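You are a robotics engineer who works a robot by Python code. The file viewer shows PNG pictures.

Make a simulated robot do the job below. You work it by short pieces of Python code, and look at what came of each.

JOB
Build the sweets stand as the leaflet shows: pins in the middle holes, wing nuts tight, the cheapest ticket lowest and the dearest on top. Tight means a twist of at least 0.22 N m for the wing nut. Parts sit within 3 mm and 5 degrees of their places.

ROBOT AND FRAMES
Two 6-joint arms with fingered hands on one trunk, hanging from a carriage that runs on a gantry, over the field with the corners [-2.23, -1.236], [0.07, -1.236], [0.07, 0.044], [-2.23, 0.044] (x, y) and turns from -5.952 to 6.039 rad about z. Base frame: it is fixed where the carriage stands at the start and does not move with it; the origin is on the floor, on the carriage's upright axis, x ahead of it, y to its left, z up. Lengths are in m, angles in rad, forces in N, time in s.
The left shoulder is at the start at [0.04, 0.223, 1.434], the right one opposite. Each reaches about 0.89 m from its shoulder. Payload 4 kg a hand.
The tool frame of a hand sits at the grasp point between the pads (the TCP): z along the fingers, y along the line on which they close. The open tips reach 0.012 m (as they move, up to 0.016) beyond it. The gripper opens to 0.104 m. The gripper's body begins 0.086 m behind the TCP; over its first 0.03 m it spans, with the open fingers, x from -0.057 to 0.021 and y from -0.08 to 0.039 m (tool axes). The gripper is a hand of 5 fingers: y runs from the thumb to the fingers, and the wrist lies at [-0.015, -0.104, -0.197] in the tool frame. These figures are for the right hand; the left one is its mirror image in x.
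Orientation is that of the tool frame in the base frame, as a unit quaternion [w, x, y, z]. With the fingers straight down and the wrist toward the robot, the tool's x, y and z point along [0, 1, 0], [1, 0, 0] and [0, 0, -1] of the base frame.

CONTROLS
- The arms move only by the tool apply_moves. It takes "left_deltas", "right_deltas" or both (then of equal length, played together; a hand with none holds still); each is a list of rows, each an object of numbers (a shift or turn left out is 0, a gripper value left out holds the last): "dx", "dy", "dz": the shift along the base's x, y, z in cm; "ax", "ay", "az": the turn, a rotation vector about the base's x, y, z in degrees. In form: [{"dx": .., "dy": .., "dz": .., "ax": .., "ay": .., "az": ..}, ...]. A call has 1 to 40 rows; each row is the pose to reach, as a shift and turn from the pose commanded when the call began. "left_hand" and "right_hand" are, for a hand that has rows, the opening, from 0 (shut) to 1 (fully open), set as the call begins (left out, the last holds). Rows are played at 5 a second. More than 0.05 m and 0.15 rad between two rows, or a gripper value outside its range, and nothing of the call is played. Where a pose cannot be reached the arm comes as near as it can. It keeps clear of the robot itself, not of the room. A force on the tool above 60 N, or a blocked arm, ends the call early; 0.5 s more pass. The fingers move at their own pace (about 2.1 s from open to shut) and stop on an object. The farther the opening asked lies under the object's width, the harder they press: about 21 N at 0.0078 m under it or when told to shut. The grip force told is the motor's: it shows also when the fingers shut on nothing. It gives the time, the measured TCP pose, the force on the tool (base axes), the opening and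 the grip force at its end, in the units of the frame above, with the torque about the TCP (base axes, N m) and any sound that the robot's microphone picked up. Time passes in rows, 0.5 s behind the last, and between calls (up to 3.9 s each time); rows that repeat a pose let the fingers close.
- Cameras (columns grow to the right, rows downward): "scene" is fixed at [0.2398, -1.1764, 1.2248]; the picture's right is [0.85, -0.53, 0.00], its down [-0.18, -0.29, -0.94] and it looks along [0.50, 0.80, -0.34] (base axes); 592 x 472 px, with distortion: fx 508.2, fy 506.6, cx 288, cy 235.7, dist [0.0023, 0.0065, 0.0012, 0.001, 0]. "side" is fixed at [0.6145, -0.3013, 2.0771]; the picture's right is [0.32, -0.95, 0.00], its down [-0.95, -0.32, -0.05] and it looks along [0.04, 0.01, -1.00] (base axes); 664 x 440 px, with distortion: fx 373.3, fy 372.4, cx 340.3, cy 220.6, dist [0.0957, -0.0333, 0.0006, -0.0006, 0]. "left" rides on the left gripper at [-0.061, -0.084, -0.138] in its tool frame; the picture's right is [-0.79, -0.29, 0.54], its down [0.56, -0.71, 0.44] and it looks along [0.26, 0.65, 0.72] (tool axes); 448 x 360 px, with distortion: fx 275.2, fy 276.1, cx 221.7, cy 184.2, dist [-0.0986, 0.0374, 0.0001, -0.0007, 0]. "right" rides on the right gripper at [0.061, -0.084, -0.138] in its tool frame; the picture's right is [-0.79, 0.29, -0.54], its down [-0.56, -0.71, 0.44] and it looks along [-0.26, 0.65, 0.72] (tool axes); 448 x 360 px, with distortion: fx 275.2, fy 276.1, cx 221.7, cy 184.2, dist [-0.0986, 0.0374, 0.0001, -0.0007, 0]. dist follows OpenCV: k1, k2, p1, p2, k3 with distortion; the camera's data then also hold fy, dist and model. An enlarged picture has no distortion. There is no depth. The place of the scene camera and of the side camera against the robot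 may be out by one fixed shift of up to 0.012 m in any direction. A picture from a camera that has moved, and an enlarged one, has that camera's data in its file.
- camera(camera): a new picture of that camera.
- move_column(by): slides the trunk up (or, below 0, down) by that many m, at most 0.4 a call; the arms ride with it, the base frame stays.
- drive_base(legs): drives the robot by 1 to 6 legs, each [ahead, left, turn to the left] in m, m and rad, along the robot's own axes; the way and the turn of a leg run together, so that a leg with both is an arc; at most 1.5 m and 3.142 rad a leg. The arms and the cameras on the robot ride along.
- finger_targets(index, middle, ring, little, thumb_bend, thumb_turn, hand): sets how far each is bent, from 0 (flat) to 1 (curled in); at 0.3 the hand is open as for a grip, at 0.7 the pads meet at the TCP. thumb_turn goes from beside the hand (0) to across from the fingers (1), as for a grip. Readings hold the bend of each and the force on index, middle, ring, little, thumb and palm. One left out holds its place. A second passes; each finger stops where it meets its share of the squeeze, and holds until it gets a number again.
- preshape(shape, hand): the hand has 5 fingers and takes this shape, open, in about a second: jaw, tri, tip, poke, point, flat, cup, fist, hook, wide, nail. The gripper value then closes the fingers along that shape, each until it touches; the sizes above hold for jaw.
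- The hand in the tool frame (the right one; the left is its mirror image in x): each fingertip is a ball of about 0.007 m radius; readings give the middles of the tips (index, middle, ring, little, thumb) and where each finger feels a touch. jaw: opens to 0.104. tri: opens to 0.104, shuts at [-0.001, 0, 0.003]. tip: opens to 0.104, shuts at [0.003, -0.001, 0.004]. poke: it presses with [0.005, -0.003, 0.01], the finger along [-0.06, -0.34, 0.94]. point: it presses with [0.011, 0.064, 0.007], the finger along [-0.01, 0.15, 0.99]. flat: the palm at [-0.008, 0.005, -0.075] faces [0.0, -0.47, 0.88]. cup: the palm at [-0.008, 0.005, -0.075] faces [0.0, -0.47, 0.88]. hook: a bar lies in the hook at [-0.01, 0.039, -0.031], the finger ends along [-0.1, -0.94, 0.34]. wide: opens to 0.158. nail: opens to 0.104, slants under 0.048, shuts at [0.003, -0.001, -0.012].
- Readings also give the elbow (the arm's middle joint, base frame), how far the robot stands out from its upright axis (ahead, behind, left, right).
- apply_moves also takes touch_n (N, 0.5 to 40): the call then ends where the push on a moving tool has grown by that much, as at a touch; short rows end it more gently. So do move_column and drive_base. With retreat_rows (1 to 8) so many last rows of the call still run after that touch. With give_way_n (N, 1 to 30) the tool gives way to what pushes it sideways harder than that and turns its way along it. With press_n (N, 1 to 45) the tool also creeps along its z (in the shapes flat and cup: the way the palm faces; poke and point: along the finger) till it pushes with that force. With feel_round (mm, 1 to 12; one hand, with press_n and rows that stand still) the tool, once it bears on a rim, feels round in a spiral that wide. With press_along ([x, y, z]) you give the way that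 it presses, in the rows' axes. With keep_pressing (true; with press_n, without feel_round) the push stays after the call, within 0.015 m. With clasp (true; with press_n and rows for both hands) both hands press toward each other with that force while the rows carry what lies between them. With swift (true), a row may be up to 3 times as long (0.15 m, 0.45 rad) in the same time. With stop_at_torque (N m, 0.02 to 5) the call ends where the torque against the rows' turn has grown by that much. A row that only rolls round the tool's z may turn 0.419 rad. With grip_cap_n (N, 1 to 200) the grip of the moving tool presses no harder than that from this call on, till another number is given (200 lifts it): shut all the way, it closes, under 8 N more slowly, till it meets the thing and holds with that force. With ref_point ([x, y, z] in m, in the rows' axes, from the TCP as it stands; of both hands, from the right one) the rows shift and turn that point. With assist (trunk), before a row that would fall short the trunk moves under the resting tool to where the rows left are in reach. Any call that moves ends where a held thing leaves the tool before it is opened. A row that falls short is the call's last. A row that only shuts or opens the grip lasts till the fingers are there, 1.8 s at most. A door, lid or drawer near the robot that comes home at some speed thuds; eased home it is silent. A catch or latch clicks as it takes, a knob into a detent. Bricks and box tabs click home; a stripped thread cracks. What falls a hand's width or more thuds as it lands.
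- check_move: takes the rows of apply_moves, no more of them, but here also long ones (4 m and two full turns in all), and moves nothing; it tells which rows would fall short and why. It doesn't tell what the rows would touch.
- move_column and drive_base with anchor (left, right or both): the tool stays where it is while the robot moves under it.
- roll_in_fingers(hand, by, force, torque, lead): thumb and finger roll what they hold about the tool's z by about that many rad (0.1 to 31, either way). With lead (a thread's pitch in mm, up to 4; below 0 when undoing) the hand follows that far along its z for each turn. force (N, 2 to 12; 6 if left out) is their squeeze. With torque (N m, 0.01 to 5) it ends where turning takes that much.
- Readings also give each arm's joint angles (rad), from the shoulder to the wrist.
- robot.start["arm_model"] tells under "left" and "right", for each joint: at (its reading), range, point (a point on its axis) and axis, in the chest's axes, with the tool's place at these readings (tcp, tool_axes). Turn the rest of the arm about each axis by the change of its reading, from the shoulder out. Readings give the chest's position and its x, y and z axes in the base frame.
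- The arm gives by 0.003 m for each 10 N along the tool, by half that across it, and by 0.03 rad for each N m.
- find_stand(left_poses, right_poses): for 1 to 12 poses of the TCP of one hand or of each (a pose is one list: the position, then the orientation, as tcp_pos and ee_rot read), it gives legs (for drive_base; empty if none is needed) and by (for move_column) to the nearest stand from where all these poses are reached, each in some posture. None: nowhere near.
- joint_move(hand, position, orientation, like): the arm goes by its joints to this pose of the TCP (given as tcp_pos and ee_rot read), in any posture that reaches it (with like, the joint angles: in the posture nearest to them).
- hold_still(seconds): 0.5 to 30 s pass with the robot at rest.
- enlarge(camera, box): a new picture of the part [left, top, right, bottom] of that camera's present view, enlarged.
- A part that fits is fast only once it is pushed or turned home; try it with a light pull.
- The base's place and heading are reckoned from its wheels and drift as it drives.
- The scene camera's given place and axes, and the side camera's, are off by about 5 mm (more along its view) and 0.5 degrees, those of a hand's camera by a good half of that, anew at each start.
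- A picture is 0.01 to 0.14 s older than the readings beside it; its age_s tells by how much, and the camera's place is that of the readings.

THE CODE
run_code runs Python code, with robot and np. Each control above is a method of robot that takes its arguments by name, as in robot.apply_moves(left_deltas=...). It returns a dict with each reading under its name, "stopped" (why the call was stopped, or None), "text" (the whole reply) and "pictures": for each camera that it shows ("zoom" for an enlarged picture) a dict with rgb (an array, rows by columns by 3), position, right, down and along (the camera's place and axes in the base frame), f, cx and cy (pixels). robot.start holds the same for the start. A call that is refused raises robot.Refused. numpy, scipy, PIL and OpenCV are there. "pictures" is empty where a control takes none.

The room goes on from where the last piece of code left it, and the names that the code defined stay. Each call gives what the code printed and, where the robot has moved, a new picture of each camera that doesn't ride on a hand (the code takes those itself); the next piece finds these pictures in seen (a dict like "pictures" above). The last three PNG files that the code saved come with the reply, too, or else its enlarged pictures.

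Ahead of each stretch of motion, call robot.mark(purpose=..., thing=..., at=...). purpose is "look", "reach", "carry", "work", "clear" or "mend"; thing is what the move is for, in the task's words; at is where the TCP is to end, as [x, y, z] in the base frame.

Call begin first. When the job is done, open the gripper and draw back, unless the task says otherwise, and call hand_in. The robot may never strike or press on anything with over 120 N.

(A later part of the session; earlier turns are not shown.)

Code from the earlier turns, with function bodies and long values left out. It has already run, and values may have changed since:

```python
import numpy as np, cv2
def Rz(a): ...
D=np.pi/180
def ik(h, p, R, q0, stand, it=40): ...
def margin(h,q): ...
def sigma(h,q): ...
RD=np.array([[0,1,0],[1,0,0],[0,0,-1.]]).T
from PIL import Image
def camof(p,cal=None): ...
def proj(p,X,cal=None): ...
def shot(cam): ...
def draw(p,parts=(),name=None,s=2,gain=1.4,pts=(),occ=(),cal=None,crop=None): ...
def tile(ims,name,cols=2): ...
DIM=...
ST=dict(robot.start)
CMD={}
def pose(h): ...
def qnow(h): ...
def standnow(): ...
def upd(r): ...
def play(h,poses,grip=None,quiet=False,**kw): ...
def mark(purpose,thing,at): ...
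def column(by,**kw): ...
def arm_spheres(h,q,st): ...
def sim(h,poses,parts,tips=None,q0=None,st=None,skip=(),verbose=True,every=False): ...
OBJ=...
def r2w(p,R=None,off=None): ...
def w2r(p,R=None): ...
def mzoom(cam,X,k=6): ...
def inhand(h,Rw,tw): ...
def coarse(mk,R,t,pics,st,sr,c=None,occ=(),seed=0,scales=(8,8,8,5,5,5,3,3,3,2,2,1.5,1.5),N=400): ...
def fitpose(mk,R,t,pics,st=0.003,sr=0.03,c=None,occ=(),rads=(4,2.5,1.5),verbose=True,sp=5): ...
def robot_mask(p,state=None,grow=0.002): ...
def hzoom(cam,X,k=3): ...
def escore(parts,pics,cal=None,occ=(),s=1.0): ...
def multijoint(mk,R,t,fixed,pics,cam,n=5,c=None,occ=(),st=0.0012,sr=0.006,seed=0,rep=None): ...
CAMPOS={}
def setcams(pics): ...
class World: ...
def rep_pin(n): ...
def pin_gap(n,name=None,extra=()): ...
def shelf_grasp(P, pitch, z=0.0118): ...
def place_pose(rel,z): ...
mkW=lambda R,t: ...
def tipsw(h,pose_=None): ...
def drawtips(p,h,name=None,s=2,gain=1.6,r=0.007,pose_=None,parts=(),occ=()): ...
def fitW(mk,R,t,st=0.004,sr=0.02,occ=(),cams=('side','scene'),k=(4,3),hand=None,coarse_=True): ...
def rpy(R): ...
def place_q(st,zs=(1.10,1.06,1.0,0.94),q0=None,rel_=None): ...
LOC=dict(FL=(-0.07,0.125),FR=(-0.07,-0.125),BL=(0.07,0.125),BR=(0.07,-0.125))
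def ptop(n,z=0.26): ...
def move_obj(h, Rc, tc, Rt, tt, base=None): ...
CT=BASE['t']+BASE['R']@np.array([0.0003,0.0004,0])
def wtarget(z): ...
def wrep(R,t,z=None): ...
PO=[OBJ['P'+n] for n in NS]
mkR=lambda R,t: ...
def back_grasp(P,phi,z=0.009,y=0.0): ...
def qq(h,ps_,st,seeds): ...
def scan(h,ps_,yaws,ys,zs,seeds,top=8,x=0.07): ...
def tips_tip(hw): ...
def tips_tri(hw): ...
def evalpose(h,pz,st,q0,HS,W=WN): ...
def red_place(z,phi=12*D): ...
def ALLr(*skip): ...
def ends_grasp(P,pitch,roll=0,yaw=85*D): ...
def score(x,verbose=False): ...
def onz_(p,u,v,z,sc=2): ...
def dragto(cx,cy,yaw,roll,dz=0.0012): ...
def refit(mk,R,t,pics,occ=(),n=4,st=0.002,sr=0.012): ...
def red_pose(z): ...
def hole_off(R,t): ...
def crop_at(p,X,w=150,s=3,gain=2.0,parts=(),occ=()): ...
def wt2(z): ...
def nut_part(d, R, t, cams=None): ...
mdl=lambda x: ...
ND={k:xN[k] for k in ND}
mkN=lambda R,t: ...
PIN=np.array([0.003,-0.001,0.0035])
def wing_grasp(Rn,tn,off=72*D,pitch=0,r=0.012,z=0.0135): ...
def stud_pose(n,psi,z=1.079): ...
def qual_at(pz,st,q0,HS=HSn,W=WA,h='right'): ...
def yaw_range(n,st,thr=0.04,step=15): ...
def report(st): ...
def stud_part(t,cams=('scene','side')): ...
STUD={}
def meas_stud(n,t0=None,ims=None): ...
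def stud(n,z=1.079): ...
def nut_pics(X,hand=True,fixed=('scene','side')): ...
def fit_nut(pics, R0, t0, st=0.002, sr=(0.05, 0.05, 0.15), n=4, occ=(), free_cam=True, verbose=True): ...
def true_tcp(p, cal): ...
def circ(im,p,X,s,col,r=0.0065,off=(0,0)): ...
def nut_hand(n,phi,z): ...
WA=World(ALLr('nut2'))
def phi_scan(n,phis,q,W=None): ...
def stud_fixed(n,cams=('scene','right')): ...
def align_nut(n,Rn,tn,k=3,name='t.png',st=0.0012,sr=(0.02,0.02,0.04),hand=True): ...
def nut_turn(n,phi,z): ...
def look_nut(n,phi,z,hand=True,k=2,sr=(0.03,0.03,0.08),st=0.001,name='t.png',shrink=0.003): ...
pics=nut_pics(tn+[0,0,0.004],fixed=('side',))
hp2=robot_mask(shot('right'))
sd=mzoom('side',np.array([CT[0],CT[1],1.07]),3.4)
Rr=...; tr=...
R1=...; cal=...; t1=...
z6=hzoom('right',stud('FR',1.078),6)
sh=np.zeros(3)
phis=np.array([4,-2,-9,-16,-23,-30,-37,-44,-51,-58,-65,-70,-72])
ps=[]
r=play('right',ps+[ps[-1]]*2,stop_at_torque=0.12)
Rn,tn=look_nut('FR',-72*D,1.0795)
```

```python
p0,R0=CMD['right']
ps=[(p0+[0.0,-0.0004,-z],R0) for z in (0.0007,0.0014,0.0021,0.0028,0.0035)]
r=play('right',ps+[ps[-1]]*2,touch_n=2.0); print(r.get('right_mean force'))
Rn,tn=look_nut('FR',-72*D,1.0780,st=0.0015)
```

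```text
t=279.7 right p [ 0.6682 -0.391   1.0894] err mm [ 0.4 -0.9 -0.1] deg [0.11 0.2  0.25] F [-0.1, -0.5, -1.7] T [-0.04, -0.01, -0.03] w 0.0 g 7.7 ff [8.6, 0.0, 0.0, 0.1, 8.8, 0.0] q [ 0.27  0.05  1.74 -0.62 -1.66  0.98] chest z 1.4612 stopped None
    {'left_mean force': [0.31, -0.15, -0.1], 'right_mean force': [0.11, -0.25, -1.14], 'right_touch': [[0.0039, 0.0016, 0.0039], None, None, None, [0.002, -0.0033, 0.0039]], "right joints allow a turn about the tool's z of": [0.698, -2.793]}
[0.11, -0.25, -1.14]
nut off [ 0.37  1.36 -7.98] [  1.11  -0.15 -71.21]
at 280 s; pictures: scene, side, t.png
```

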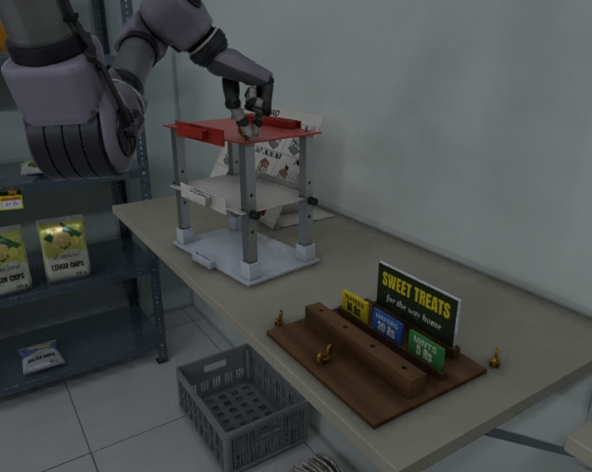

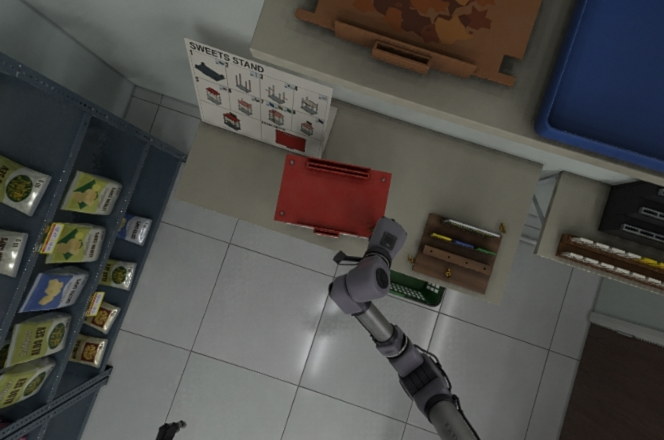

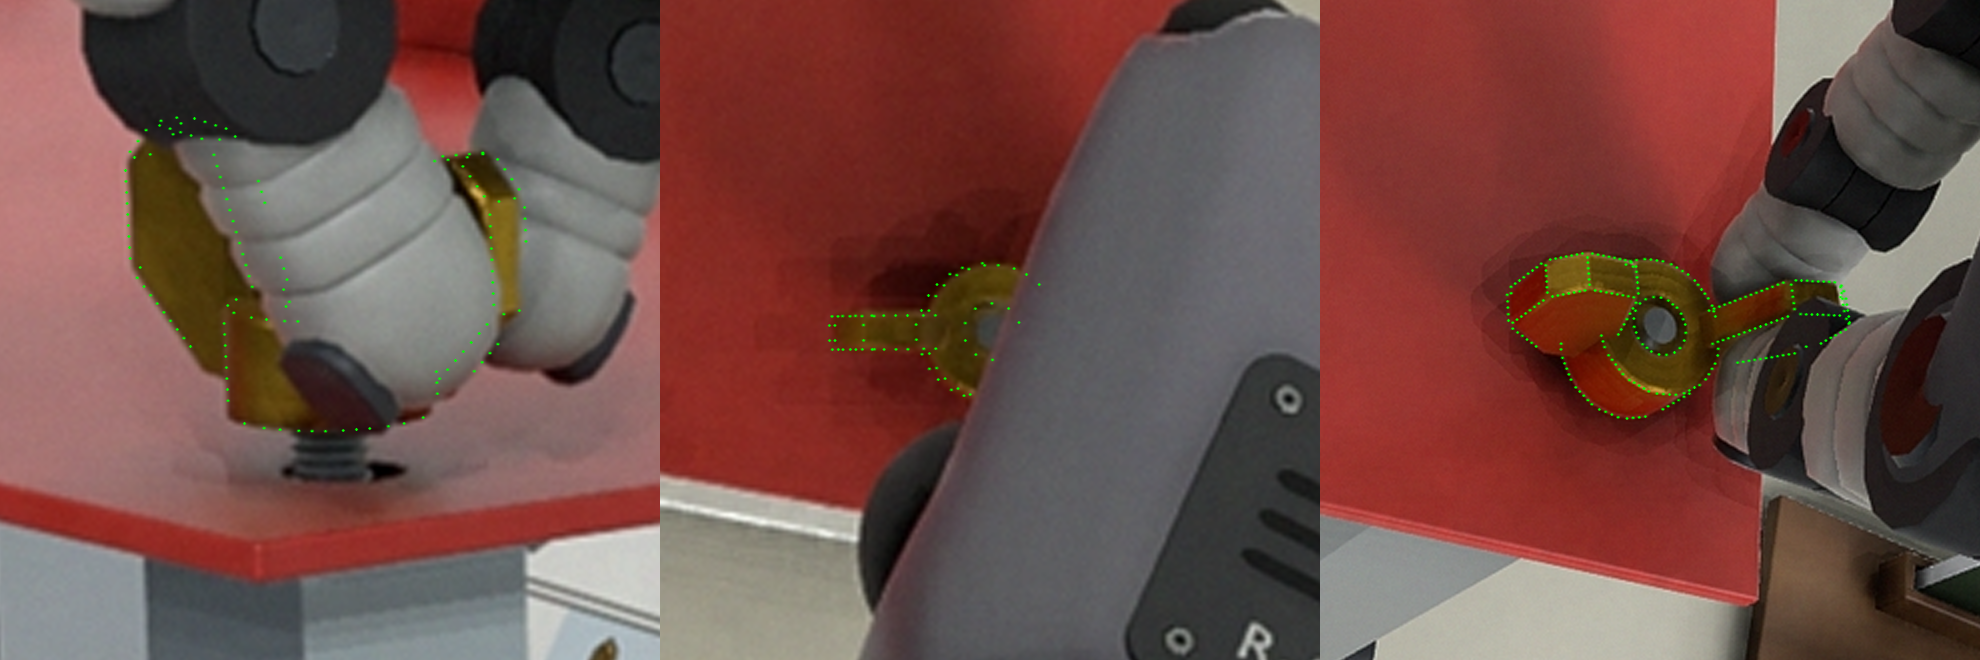

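```python
THB=np.array([-0.0003,-0.0315,0.003])
def thumb_at(c,th,rho,z,R):
    return w2r(np.array([c[0]+rho*np.cos(th),c[1]+rho*np.sin(th),z])-R@THB,R)
# bias between commanded and true hand place, from the nut as held
pw,Rw=r2w(*CMD['right']); print(((np.array(ST['right_fingertips'])[[0,4]]@Rw.T+pw)-tn)@Rn)
RS=Rz(-12*D)@RD; c=STUD['FR'][:2]+np.array([0.0002,0.0003]); zS=tn[2]+0.0142
th_open=Rw@THB+pw; th0=np.arctan2(*(th_open[:2]-c)[::-1]); rho0=np.linalg.norm(th_open[:2]-c); print(th0/D,rho0,th_open[2]-tn[2],rpy(Rw@RD.T))
ths=np.r_[th0-15*D,th0-35*D,th0-58*D,np.arange(th0-85*D,-580*D,-28*D)]
rh=np.r_[rho0*0.7+0.0165*0.3,rho0*0.3+0.0165*0.7,np.full(len(ths)-2,0.0165)]
ps=[thumb_at(c,a,r_,zS-0.001*max(0,(-219*D-a)/(2*np.pi)),RS) for a,r_ in zip(ths,rh)]
print(len(ps),ths[-1]/D); sim('right',ps,ALLr('nut2'),tips=tips_tip(0.031))
```

```text
[[ 0.0136  0.0059  0.0111]
 [ 0.0132 -0.0095  0.0114]]
-158.5020576181754 0.029478240923227282 0.009472152170195258 [-1.15 -5.17 -9.18]
16 -579.5020576181753
{'n': 16, 'err': np.float64(0.0001), 'margin': np.float64(0.26), 'sigma': np.float64(0.12), 'dq': np.float64(0.04), 'clear': (8, 0.0065, 'PFR', 'tip'), 'q': array([ 0.37,  0.09,  1.63, -0.52, -1.72,  1.03])}
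at 280 s; pictures: none, as the robot has not moved
```

```python
BIAS=np.array([-0.0004,0.0012,0.001])
ps=[(p-BIAS,R) for p,R in ps]
r=play('right',[CMD['right']],grip=0.45,quiet=True)
r=play('right',ps+[ps[-1]]*2,touch_n=3.0); print(r.get('right_mean force'),ST['right_fingertips'])
Rn,tn=look_nut('FR',-72*D,1.0732,st=0.0012,sr=(0.01,0.01,0.3),k=3)
print((tipsw('right')[[0,4]]-tn)@Rn)
```

```text
t=284.2 right p [ 0.7019 -0.367   1.0898] err mm [0. 0. 0.] deg [0. 0. 0.] F [-1.2, 0.7, -0.1] T [-0.01, -0.03, -0.02] w 0.0461 g 0.0 ff [0.1, 0.0, 0.0, 0.0, 0.9, 0.0] q [ 0.41  0.12  1.57 -0.48 -1.69  1.05] chest z 1.4612 stopped stopped in row 7 (right hand): the force on the tool changed by as much as was asked; the commanded pose now lies on the row's line, as far along as the tool got
    {'right_touch': [None, None, None, None, [-0.0019, -0.0233, 0.0031]], "right joints allow a turn about the tool's z of": [0.698, -2.793], 'stopped in row 7 (right hand)': "the force on the tool changed by as much as was asked; the commanded pose now lies on the row's line, as far along as the tool got"}
None [[0.0088, 0.0291, 0.0039], [-0.0101, -0.0044, -0.0473], [-0.026, -0.0071, -0.0566], [-0.0415, -0.0097, -0.0612], [0.001, -0.0298, 0.0025]]
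nut off [ 1.78 -0.69 -7.23] [  0.01  -0.24 -91.64]
[[-0.0131  0.0658  0.0109]
 [-0.0161  0.0064  0.0124]]
at 284 s; pictures: scene, side, t.png
```

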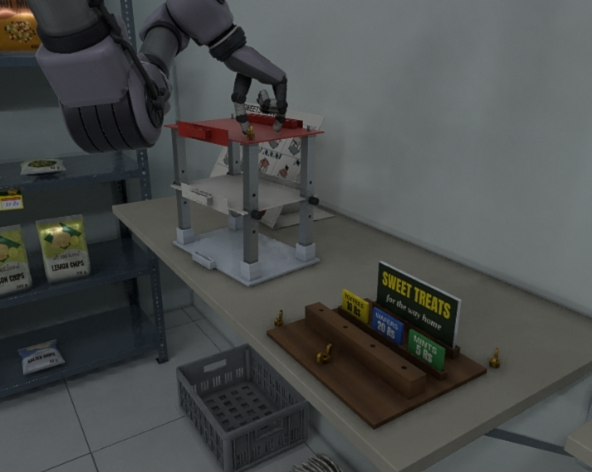

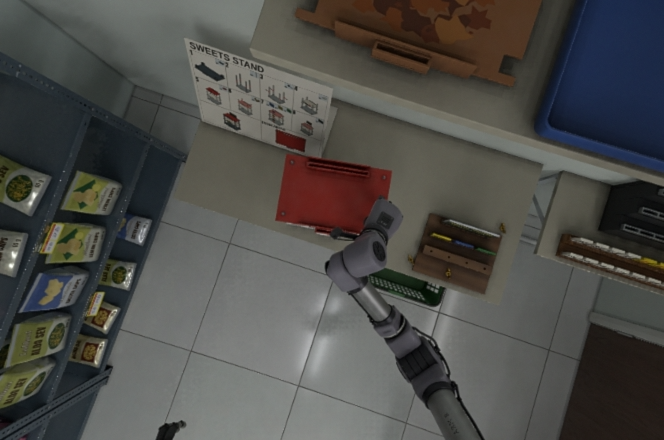

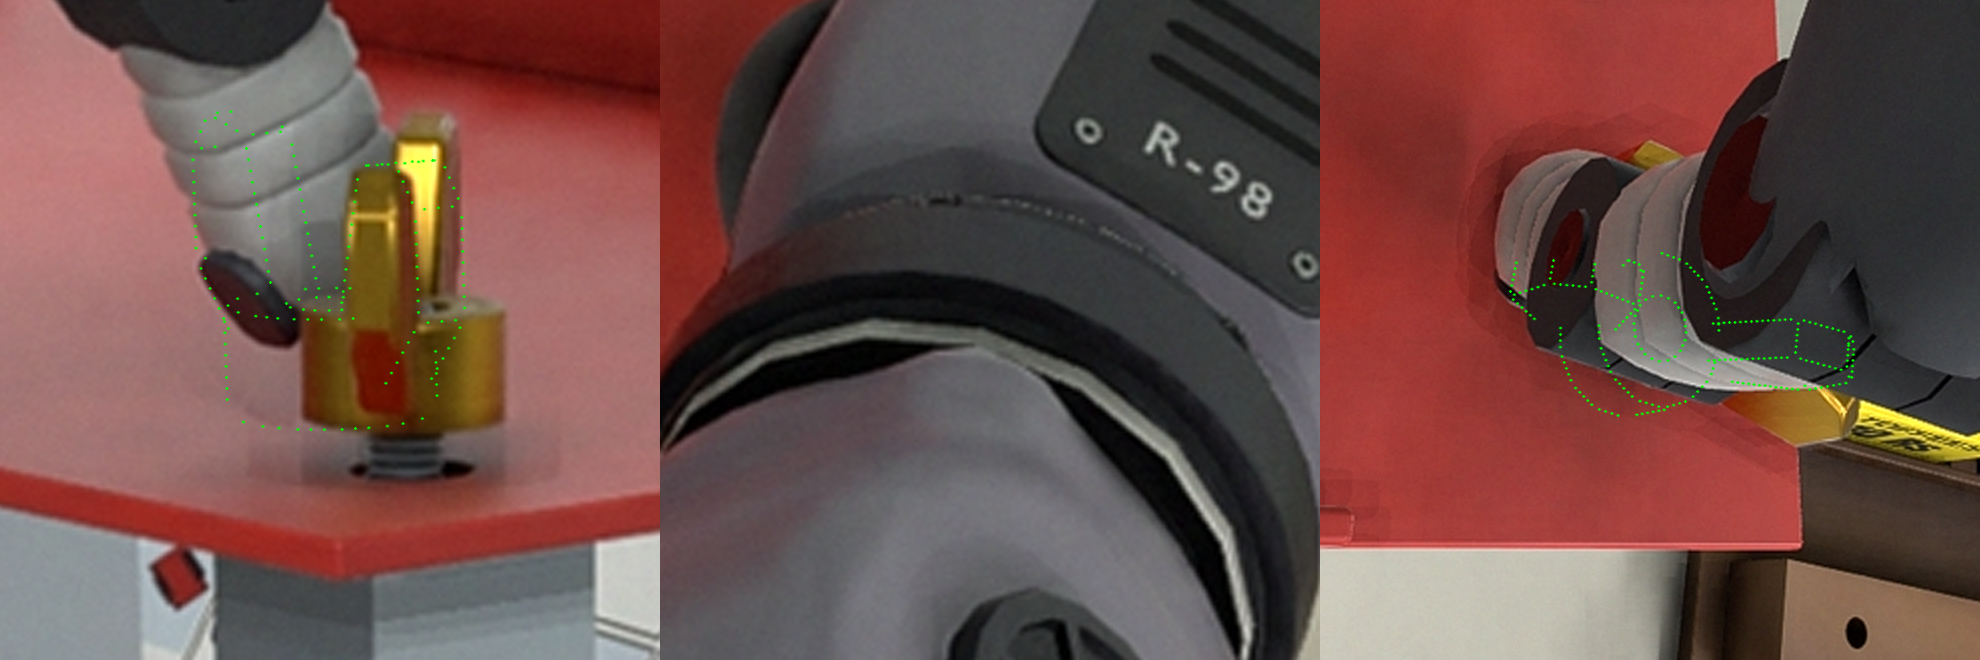

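```python
def top_now(k=3.4):
    sd=mzoom('side',np.array([CT[0],CT[1],1.07]),k); sc=mzoom('scene',np.array([CT[0],CT[1],1.07]),2.6)
    R0_,t0_=OBJ['red'].R,OBJ['red'].t
    R,t=coarse(mkR,R0_,t0_,[sd,sc],np.array([0.004,0.004,0.0002]),np.array([0.001,0.001,0.015]),occ=PO)
    R,t=fitpose(mkR,R,t,[sd,sc],st=np.array([0.002,0.002,0.001]),sr=np.array([0.004,0.004,0.01]),occ=PO,verbose=False); wrep(R,t); return R,t
Rr,tr=top_now()
c0=tr+Rr@np.array([*LOC['FR'],0]); print(c0-STUD['FR'])
s=mzoom('scene',c0+[0,0,0.012],6); s['sph'][:,3]-=0.003; CAMPOS.clear(); setcams([s])
best=None
for a in (45,55,65):
    R1,t1=coarse(mkN,Rz(a*D),np.array([c0[0],c0[1],1.074]),[s],np.array([0.001,0.001,0.001]),np.array([0.01,0.01,0.1]),scales=(5,5,3,3,2,1.5))
    R1,t1=fitpose(mkN,R1,t1,[s],st=0.001,sr=np.array([0.01,0.01,0.05]),verbose=False,sp=3); sc=escore([mkN(R1,t1)],[s]); print(round(sc),(t1-STUD['FR'])*1000,rpy(R1))
    if best is None or sc>best[0]: best=(sc,R1,t1)
_,Rn,tn=best
Image.fromarray(crop_at(s,tn+[0,0,0.006],w=450,s=5,gain=2.2,parts=[mkN(Rn,tn),mkR(Rr,tr)])).save('t.png')
print((tipsw('right')[[0,4]]-tn)@Rn, (r2w(CMD['right'][0])+CMD['right'][1]@THB-STUD['FR']))
s=mzoom('scene',np.array([CT[0],CT[1],0.95]),2.4); draw(s,PO+[OBJ['base'],OBJ['white']],'s.png',occ=[mkR(Rr,tr)])
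```

```text
shelf off (base frame) mm [ 3.2863 -2.1056] z 1.0686 rpy [-0.08  0.12  1.48]
[ 0.0075 -0.0027 -0.0133]
92 [ 7.0519 -2.2021 -7.7353] [ 0.51  0.39 54.22]
91 [ 6.9655 -2.4302 -7.7068] [ 0.3   0.46 54.28]
92 [ 7.0033 -2.3109 -7.7163] [ 0.42  0.38 54.26]
[[ 0.0459 -0.0418  0.0121]
 [ 0.015   0.009   0.0129]] [0.0067 0.0144 0.0046]
at 284 s; pictures: t.png, s.png
```

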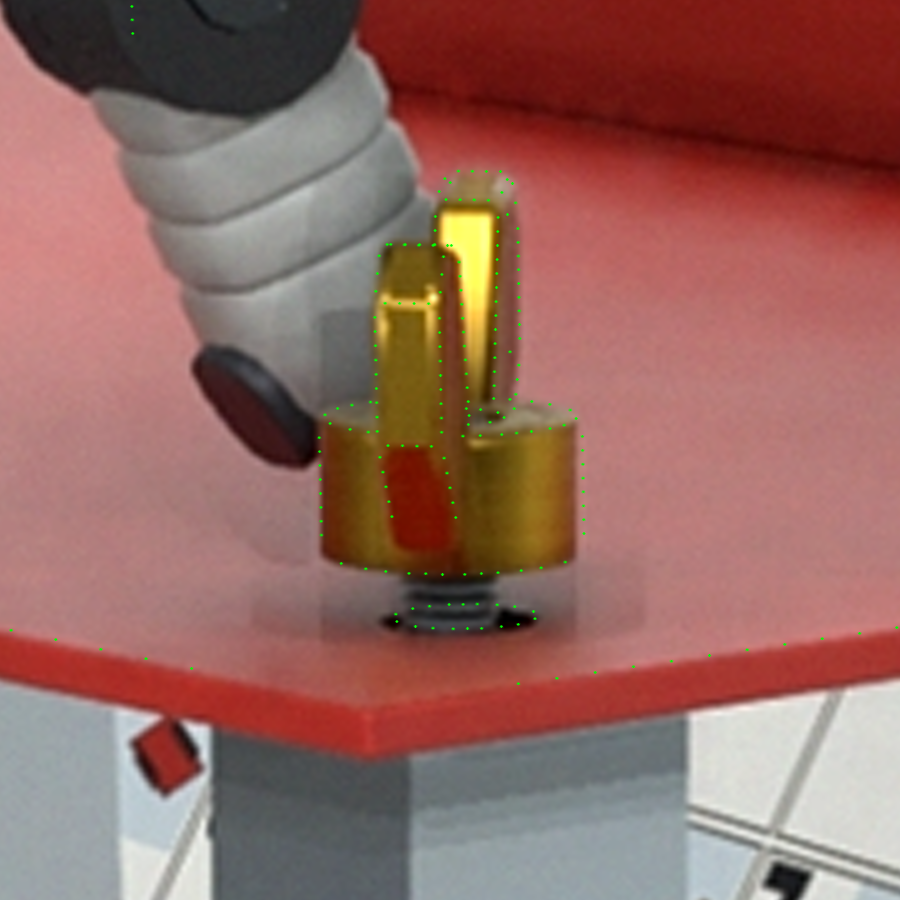

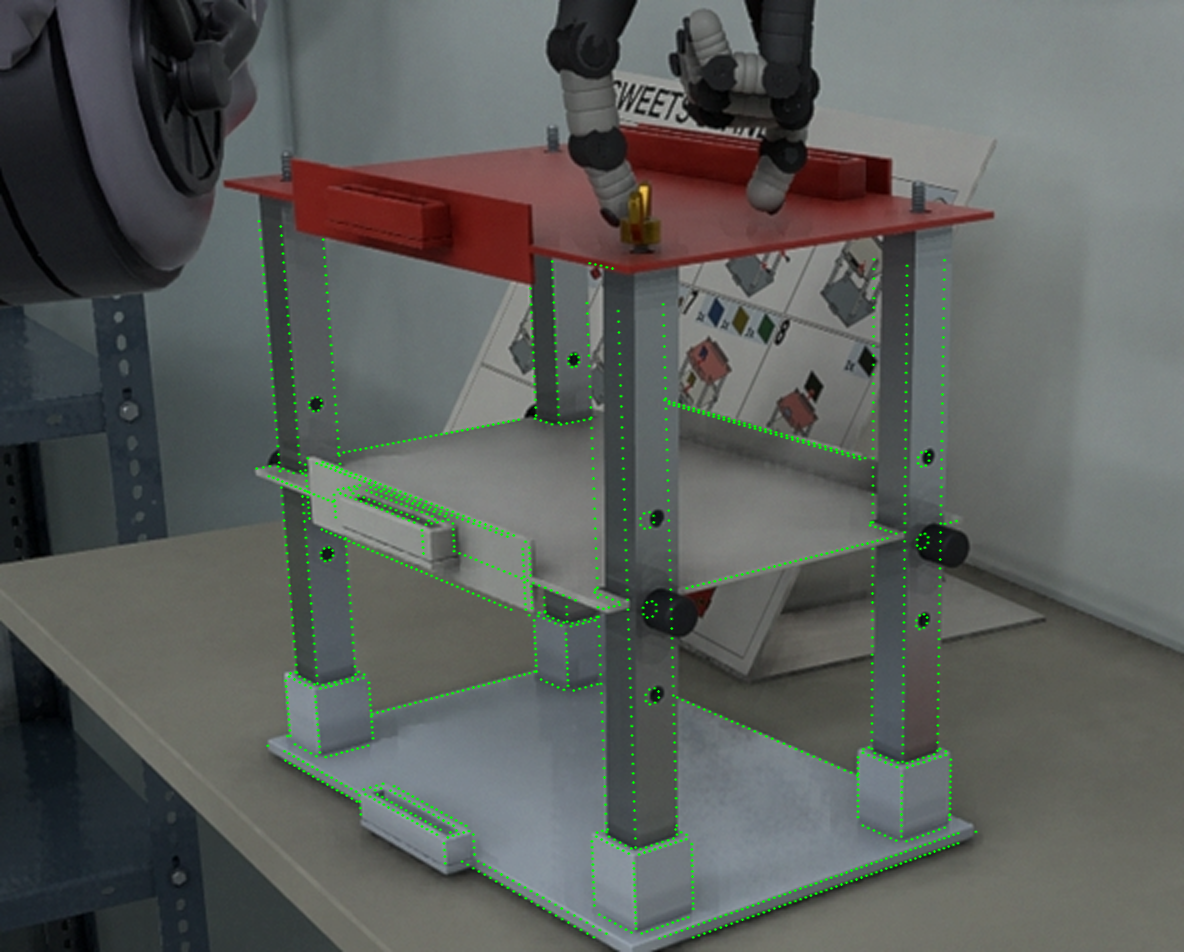

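```python
def stir_rows(c,th0,th1,rho,z0,z1,step=28*D,rho0=None,R=None):
    R=RS if R is None else R; n=max(1,int(round(abs(th1-th0)/step))); out=[]
    for k in range(1,n+1):
        s=k/n; rr=rho if rho0 is None else rho+(rho0-rho)*max(0,1-k/2.5)
        p,Rq=thumb_at(c,th0+(th1-th0)*s,rr,z0+(z1-z0)*s,R); out.append((p-BIAS,Rq))
    return out
THB=np.array([0.0,-0.0305,0.003])
def thumb_polar(c):
    p,R=r2w(*CMD['right']); x=p+BIAS+R@THB; return np.arctan2(*(x[:2]-c)[::-1]),np.linalg.norm(x[:2]-c),x[2]
th,rho,z=thumb_polar(c); print(th/D,rho,z-1.0745)
ps=stir_rows(c,th,th-180*D,0.0142,1.0745+0.0138,1.0745+0.0133,rho0=rho)
r=play('right',ps+[ps[-1]]*2,touch_n=4.0); print(r.get('right_mean force'))
def stir_look(n,k=1):
    Rr,tr=top_now(); c0=tr+Rr@np.array([*LOC[n],0])
    s=mzoom('scene',c0+[0,0,0.012],6); s['sph'][:,3]-=0.003; CAMPOS.clear(); setcams([s]); best=None
    tb=tipsw('right')[4]; a0=np.arctan2(*(tb-c0)[:2][::-1])-36*D
    for a in (-20,0,20):
        R1,t1=coarse(mkN,Rz(a0+a*D),np.array([c0[0],c0[1],ZN[0]]),[s],np.array([0.001,0.001,0.001]),np.array([0.01,0.01,0.15]),scales=(5,5,3,3,2,1.5),N=250,occ=[mkR(Rr,tr)])
        R1,t1=fitpose(mkN,R1,t1,[s],st=0.001,sr=np.array([0.01,0.01,0.05]),verbose=False,sp=3,occ=[mkR(Rr,tr)]); sc=escore([mkN(R1,t1)],[s])
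        if best is None or sc>best[0]: best=(sc,R1,t1)
    _,Rn,tn=best; ZN[0]=tn[2]
    print('nut',round(best[0]),((tn-STUD[n])*1000).round(2),rpy(Rn),'gap to plate %.2f'%((tn[2]-c0[2]-DIM['rt'])*1000),'thumb',((tb-tn)@Rn*1000).round(1))
    Image.fromarray(crop_at(s,tn+[0,0,0.006],w=450,s=5,gain=2.2,parts=[mkN(Rn,tn)],occ=[mkR(Rr,tr)])).save('t.png'); return Rn,tn
ZN=[1.074]; Rn,tn=stir_look('FR')
```

```text
64.96703806164116 0.016914689080718987 0.013347479715785981
t=285.8 right p [ 0.7087 -0.3793  1.09  ] err mm [0. 0. 0.] deg [0. 0. 0.] F [0.2, 3.6, -0.8] T [0.01, -0.03, -0.16] w 0.0473 g 0.1 ff [0.1, 0.0, 0.1, 0.0, 4.1, 0.1] q [ 0.39  0.16  1.6  -0.44 -1.7   1.05] chest z 1.4612 stopped stopped in row 4 (right hand): the force on the tool changed by as much as was asked; the commanded pose now lies on the row's line, as far along as the tool got
    {'right_touch': [None, None, None, None, [-0.0053, -0.031, 0.0066]], "right joints allow a turn about the tool's z of": [0.698, -2.793], 'stopped in row 4 (right hand)': "the force on the tool changed by as much as was asked; the commanded pose now lies on the row's line, as far along as the tool got"}
None
shelf off (base frame) mm [ 3.1784 -5.3902] z 1.0689 rpy [-0.06  0.18  1.64]
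nut 104 [ 8.63 -6.37 -8.27] [ 0.52  0.69 23.91] gap to plate 2.76 thumb [ 8.9  6.8 12.9]
at 286 s; pictures: scene, side, t.png
```

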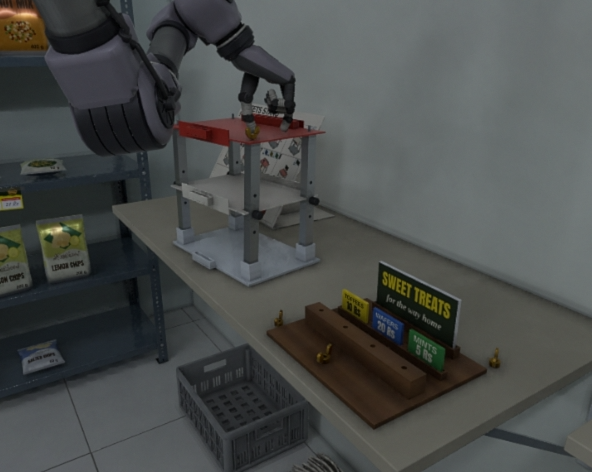

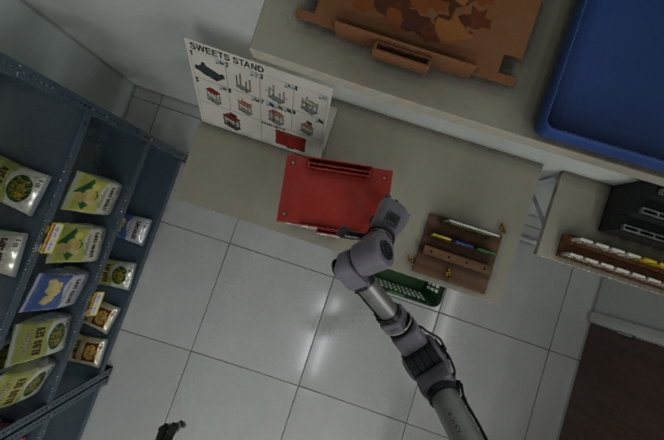

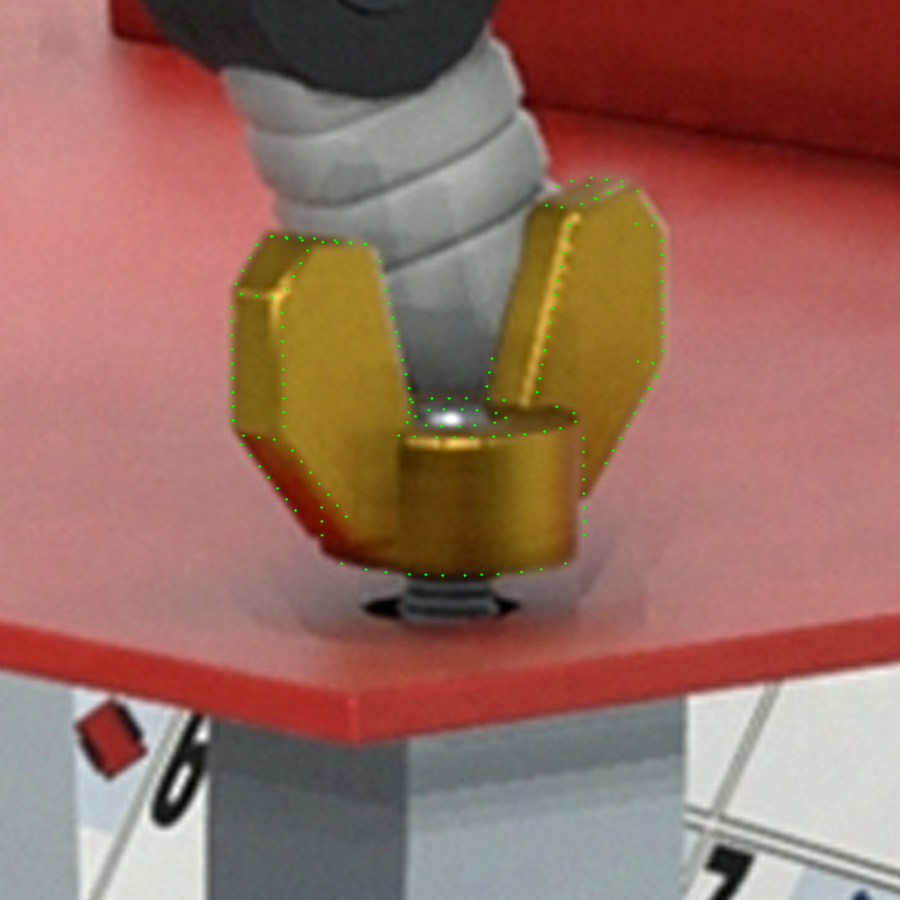

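```python
FORK=np.array([0.003,-0.0005,0.0036]); SKEW=12*D
def fork_pose(c,psi,z,off=FORK):
    R=Rz(psi)@RD; p,R=w2r(np.array([c[0],c[1],z])-R@off,R); return p-BIAS,R
def psi_scan(c,st,psis,q0):
    q=np.array(q0,float); out=[]
    for a in psis:
        p,R=fork_pose(c,a*D,1.087); q,e=ik('right',p,R,q,st,40); S=arm_spheres('right',q,st)
        out.append((a,round(e,4),round(sigma('right',q),3),round(margin('right',q),2),round(WA.dist(S)[0],3),q.round(2).tolist()))
    return out
WA=World(ALLr('nut2'))
for zc in (1.461,1.52):
    st=standnow()[:3]+(zc,); print(zc)
    for o in psi_scan(c,st,(-60,-50,-40,-20,20,60,100,130,140,150,160),qnow('right')): print('  ',o)
```

```text
1.461
   (-60, np.float64(0.03), np.float64(0.125), np.float64(0.0), 0.128, [0.56, 0.03, 1.32, -0.64, -2.01, 1.76])
   (-50, np.float64(0.0036), np.float64(0.132), np.float64(0.0), 0.132, [0.51, 0.02, 1.4, -0.67, -2.01, 1.59])
   (-40, np.float64(0.0), np.float64(0.136), np.float64(0.07), 0.138, [0.46, 0.02, 1.49, -0.67, -1.94, 1.44])
   (-20, np.float64(0.0), np.float64(0.13), np.float64(0.22), 0.15, [0.36, 0.04, 1.64, -0.6, -1.79, 1.14])
   (20, np.float64(0.0001), np.float64(0.105), np.float64(0.43), 0.173, [0.21, 0.2, 1.89, -0.18, -1.58, 0.61])
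   (60, np.float64(0.0), np.float64(0.089), np.float64(0.56), 0.185, [0.13, 0.51, 1.95, 0.47, -1.39, 0.14])
   (100, np.float64(0.0), np.float64(0.091), np.float64(0.58), 0.187, [0.24, 0.66, 1.79, 1.06, -1.43, -0.55])
   (130, np.float64(0.0), np.float64(0.091), np.float64(0.27), 0.181, [0.44, 0.6, 1.55, 1.22, -1.74, -1.09])
   (140, np.float64(0.0), np.float64(0.088), np.float64(0.15), 0.178, [0.51, 0.57, 1.46, 1.21, -1.86, -1.26])
   (150, np.float64(0.0), np.float64(0.083), np.float64(0.03), 0.172, [0.58, 0.52, 1.37, 1.18, -1.98, -1.44])
   (160, np.float64(0.0281), np.float64(0.079), np.float64(0.0), 0.166, [0.64, 0.48, 1.29, 1.11, -2.01, -1.61])
1.52
   (-60, np.float64(0.0), np.float64(0.115), np.float64(0.04), 0.133, [0.51, 0.02, 1.21, -0.6, -1.97, 1.86])
   (-50, np.float64(0.0), np.float64(0.123), np.float64(0.12), 0.136, [0.46, 0.02, 1.29, -0.63, -1.89, 1.7])
   (-40, np.float64(0.0), np.float64(0.129), np.float64(0.2), 0.14, [0.4, 0.02, 1.38, -0.64, -1.81, 1.54])
   (-20, np.float64(0.0), np.float64(0.131), np.float64(0.36), 0.151, [0.3, 0.04, 1.53, -0.59, -1.65, 1.24])
   (20, np.float64(0.0001), np.float64(0.117), np.float64(0.58), 0.173, [0.14, 0.18, 1.77, -0.21, -1.4, 0.65])
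   (60, np.float64(0.0), np.float64(0.105), np.float64(0.68), 0.185, [0.09, 0.43, 1.83, 0.42, -1.25, 0.07])
   (100, np.float64(0.0), np.float64(0.103), np.float64(0.65), 0.187, [0.21, 0.58, 1.67, 1.0, -1.35, -0.67])
   (130, np.float64(0.0), np.float64(0.091), np.float64(0.34), 0.181, [0.41, 0.54, 1.42, 1.14, -1.67, -1.23])
   (140, np.float64(0.0), np.float64(0.084), np.float64(0.23), 0.178, [0.49, 0.51, 1.33, 1.13, -1.78, -1.4])
   (150, np.float64(0.0), np.float64(0.077), np.float64(0.12), 0.172, [0.56, 0.47, 1.23, 1.08, -1.89, -1.58])
   (160, np.float64(0.0), np.float64(0.069), np.float64(0.02), 0.168, [0.63, 0.43, 1.13, 1.0, -1.99, -1.77])
at 286 s; pictures: none, as the robot has not moved
```

```python
import inspect
import subprocess,re,glob
src=''
for f in sorted(glob.glob('lib*.py'),key=lambda s:int(re.findall(r'\d+',s)[0])):
    src+=open(f).read()+'\n'
def getsrc(nm):
    ms=list(re.finditer(r'^def '+nm+r'\(.*?(?=^\S)',src,flags=re.S|re.M))
    return ms[-1].group(0) if ms else None
for nm in ['play','go','rows_of','mark','column','upd','show','pose','drive_to','plan','sim','r2w','w2r','path','qual_at','standnow','inhand','hand_for','move_obj']:
    print(getsrc(nm))
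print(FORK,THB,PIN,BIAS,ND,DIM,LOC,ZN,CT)
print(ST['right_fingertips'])
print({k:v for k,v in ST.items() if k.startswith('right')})
```

```text
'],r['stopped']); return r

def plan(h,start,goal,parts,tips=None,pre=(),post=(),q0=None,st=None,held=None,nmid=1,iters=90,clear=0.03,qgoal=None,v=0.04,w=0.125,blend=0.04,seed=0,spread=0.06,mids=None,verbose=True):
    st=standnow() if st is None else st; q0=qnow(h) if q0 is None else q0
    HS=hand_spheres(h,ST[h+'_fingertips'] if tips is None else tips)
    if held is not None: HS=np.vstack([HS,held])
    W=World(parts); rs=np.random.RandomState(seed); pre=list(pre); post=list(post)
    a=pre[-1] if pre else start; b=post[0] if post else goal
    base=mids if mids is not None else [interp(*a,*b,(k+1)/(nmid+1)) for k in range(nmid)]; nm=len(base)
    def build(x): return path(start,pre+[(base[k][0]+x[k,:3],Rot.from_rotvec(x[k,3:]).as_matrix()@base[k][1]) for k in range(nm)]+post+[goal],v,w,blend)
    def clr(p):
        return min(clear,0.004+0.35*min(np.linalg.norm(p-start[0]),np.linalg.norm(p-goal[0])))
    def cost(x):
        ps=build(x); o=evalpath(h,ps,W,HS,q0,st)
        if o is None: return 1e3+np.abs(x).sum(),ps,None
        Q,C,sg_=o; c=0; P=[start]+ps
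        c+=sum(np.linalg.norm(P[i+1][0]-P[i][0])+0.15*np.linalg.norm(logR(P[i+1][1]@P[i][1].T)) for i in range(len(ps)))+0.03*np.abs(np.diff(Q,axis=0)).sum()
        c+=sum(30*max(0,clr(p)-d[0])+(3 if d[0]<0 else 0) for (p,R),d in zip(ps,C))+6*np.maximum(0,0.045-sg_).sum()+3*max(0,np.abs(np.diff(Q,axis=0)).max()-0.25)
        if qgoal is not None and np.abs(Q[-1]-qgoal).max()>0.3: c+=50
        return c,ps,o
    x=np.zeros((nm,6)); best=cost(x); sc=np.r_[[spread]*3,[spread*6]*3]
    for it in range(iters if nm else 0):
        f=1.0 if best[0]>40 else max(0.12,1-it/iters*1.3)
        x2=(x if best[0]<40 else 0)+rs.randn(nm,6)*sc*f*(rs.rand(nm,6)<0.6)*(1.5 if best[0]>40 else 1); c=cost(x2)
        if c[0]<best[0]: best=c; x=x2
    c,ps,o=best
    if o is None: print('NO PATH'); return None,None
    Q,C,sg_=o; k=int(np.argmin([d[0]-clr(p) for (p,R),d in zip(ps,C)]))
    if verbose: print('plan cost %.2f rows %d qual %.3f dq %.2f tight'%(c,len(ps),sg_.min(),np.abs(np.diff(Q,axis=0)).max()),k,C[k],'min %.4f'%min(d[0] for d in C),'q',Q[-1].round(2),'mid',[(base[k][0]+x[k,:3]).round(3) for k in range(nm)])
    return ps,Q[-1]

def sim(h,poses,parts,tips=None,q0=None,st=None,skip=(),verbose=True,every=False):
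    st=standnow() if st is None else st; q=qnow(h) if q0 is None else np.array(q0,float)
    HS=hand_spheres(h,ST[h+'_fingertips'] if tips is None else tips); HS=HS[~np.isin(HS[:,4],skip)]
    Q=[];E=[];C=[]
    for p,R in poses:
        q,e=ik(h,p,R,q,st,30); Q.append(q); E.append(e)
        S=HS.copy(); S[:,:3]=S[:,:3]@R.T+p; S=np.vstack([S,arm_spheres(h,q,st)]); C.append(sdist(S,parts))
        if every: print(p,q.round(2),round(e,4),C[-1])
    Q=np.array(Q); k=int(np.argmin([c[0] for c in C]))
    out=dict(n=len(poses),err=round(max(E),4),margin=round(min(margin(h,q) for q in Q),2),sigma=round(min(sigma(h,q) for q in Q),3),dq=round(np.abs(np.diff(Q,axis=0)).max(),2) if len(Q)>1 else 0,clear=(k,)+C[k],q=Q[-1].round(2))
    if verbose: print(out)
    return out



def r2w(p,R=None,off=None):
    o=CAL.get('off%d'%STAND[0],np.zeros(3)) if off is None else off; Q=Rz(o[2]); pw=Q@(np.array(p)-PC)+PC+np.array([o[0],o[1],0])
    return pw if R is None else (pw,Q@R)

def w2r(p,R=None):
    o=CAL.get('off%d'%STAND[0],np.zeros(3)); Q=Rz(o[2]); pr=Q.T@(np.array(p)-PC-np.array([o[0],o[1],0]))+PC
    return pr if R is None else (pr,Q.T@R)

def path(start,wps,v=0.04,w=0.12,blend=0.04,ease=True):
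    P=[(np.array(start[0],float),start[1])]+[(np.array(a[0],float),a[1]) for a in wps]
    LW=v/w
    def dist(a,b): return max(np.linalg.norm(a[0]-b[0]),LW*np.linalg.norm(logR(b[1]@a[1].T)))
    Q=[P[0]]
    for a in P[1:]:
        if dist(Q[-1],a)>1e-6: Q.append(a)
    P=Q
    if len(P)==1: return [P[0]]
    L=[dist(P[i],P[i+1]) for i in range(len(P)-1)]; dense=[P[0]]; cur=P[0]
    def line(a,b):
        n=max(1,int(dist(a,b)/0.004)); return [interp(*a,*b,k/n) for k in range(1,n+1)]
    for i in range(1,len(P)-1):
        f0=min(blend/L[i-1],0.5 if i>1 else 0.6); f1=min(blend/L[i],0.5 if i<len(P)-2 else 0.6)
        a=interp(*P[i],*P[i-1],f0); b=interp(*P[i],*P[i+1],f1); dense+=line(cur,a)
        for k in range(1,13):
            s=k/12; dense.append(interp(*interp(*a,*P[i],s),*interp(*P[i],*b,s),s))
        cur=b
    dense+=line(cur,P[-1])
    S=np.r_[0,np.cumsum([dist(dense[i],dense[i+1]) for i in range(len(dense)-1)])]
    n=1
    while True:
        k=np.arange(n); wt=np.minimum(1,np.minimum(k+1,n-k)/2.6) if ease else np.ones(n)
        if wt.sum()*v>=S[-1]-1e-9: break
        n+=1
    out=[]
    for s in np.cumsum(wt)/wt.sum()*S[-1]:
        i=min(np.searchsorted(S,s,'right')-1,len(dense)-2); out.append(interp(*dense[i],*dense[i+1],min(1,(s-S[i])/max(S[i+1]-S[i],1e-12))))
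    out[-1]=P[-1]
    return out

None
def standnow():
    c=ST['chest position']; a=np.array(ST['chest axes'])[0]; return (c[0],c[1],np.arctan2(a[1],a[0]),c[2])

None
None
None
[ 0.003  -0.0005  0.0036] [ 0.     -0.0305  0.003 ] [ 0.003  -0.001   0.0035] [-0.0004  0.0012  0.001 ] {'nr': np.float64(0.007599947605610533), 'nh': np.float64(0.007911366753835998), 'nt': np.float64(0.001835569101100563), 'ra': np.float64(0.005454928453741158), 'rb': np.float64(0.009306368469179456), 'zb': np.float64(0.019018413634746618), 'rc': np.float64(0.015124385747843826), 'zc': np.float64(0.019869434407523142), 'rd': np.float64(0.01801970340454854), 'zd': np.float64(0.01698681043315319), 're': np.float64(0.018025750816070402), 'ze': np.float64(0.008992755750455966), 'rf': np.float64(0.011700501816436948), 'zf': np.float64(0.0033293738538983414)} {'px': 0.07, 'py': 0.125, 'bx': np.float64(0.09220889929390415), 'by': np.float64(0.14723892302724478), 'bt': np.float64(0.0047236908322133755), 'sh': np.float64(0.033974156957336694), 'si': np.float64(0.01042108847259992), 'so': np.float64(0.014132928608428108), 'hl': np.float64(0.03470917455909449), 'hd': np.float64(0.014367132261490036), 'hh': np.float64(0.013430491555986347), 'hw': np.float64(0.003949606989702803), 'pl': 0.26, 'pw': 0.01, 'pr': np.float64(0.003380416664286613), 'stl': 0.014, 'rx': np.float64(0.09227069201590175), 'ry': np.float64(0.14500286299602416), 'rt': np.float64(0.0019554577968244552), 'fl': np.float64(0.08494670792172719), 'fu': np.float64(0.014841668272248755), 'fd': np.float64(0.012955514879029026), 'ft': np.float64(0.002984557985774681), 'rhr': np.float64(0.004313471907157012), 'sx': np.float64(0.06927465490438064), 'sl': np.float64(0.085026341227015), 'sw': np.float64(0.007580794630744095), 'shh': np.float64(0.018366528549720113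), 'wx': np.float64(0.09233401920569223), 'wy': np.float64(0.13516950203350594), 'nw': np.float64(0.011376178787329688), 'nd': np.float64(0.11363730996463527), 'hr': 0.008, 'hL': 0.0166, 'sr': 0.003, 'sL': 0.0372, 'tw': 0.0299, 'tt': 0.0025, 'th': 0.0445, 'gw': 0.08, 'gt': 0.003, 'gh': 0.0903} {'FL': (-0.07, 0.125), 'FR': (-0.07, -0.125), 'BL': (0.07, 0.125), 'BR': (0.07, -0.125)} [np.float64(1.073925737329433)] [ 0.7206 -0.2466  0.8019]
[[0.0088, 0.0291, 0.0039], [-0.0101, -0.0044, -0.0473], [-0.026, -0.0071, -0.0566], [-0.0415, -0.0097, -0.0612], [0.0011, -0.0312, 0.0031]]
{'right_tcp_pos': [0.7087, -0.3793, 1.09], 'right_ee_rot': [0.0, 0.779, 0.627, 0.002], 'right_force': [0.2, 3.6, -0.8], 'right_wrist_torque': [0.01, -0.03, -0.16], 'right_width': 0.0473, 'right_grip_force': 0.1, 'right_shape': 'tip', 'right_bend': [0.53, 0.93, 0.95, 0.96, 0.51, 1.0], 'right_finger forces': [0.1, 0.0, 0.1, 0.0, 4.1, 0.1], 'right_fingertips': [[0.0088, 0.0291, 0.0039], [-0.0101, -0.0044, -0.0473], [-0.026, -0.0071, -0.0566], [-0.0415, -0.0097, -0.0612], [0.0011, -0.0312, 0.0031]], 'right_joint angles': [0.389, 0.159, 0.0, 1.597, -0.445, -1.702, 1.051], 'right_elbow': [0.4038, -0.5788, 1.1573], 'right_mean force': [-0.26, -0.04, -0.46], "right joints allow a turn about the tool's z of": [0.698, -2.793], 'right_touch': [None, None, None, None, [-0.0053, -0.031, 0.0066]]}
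at 286 s; pictures: none, as the robot has not moved
```

```python
p0,R0=CMD['right']; print(p0,rpy(R0))
mark('clear','wing nut',p0+[-0.008,0.012,0.06])
ps=[(p0+np.array([-0.008,0.012,0])*s+[0,0,dz],R0) for s,dz in [(0.2,0),(0.45,0),(0.7,0),(0.9,0.001),(1,0.004)]]
r=play('right',ps)
r=column(0.06)
print(standnow(),CMD['right'][0],pose('right')[0])
Rr,tr=top_now()
```

```text
[ 0.7087 -0.3793  1.09  ] [179.86  -0.18  77.66]
t=287.3 right p [ 0.7007 -0.3687  1.0946] err mm [ 0.  -1.4  0.6] deg [0.02 0.16 0.16] F [0.0, 0.1, 0.2] T [0.01, -0.01, -0.03] w 0.0475 g 0.2 ff [0.0, 0.0, 0.0, 0.0, 0.0, 0.1] q [ 0.41  0.12  1.59 -0.48 -1.71  1.04] chest z 1.4612 stopped None
    {"right joints allow a turn about the tool's z of": [0.698, -2.793]}
stand [ 0.0659 -0.5936  0.9982  1.5193] None
(0.0659, -0.5936, np.float64(0.9982150964009039), 1.5193) [ 0.7005 -0.3692  1.1538] [ 0.7005 -0.3692  1.1538]
shelf off (base frame) mm [-0.1541 -0.4633] z 1.0684 rpy [-0.03  0.06  0.14]
at 289 s; pictures: scene, side, 752_zoom.png, 753_zoom.png
```

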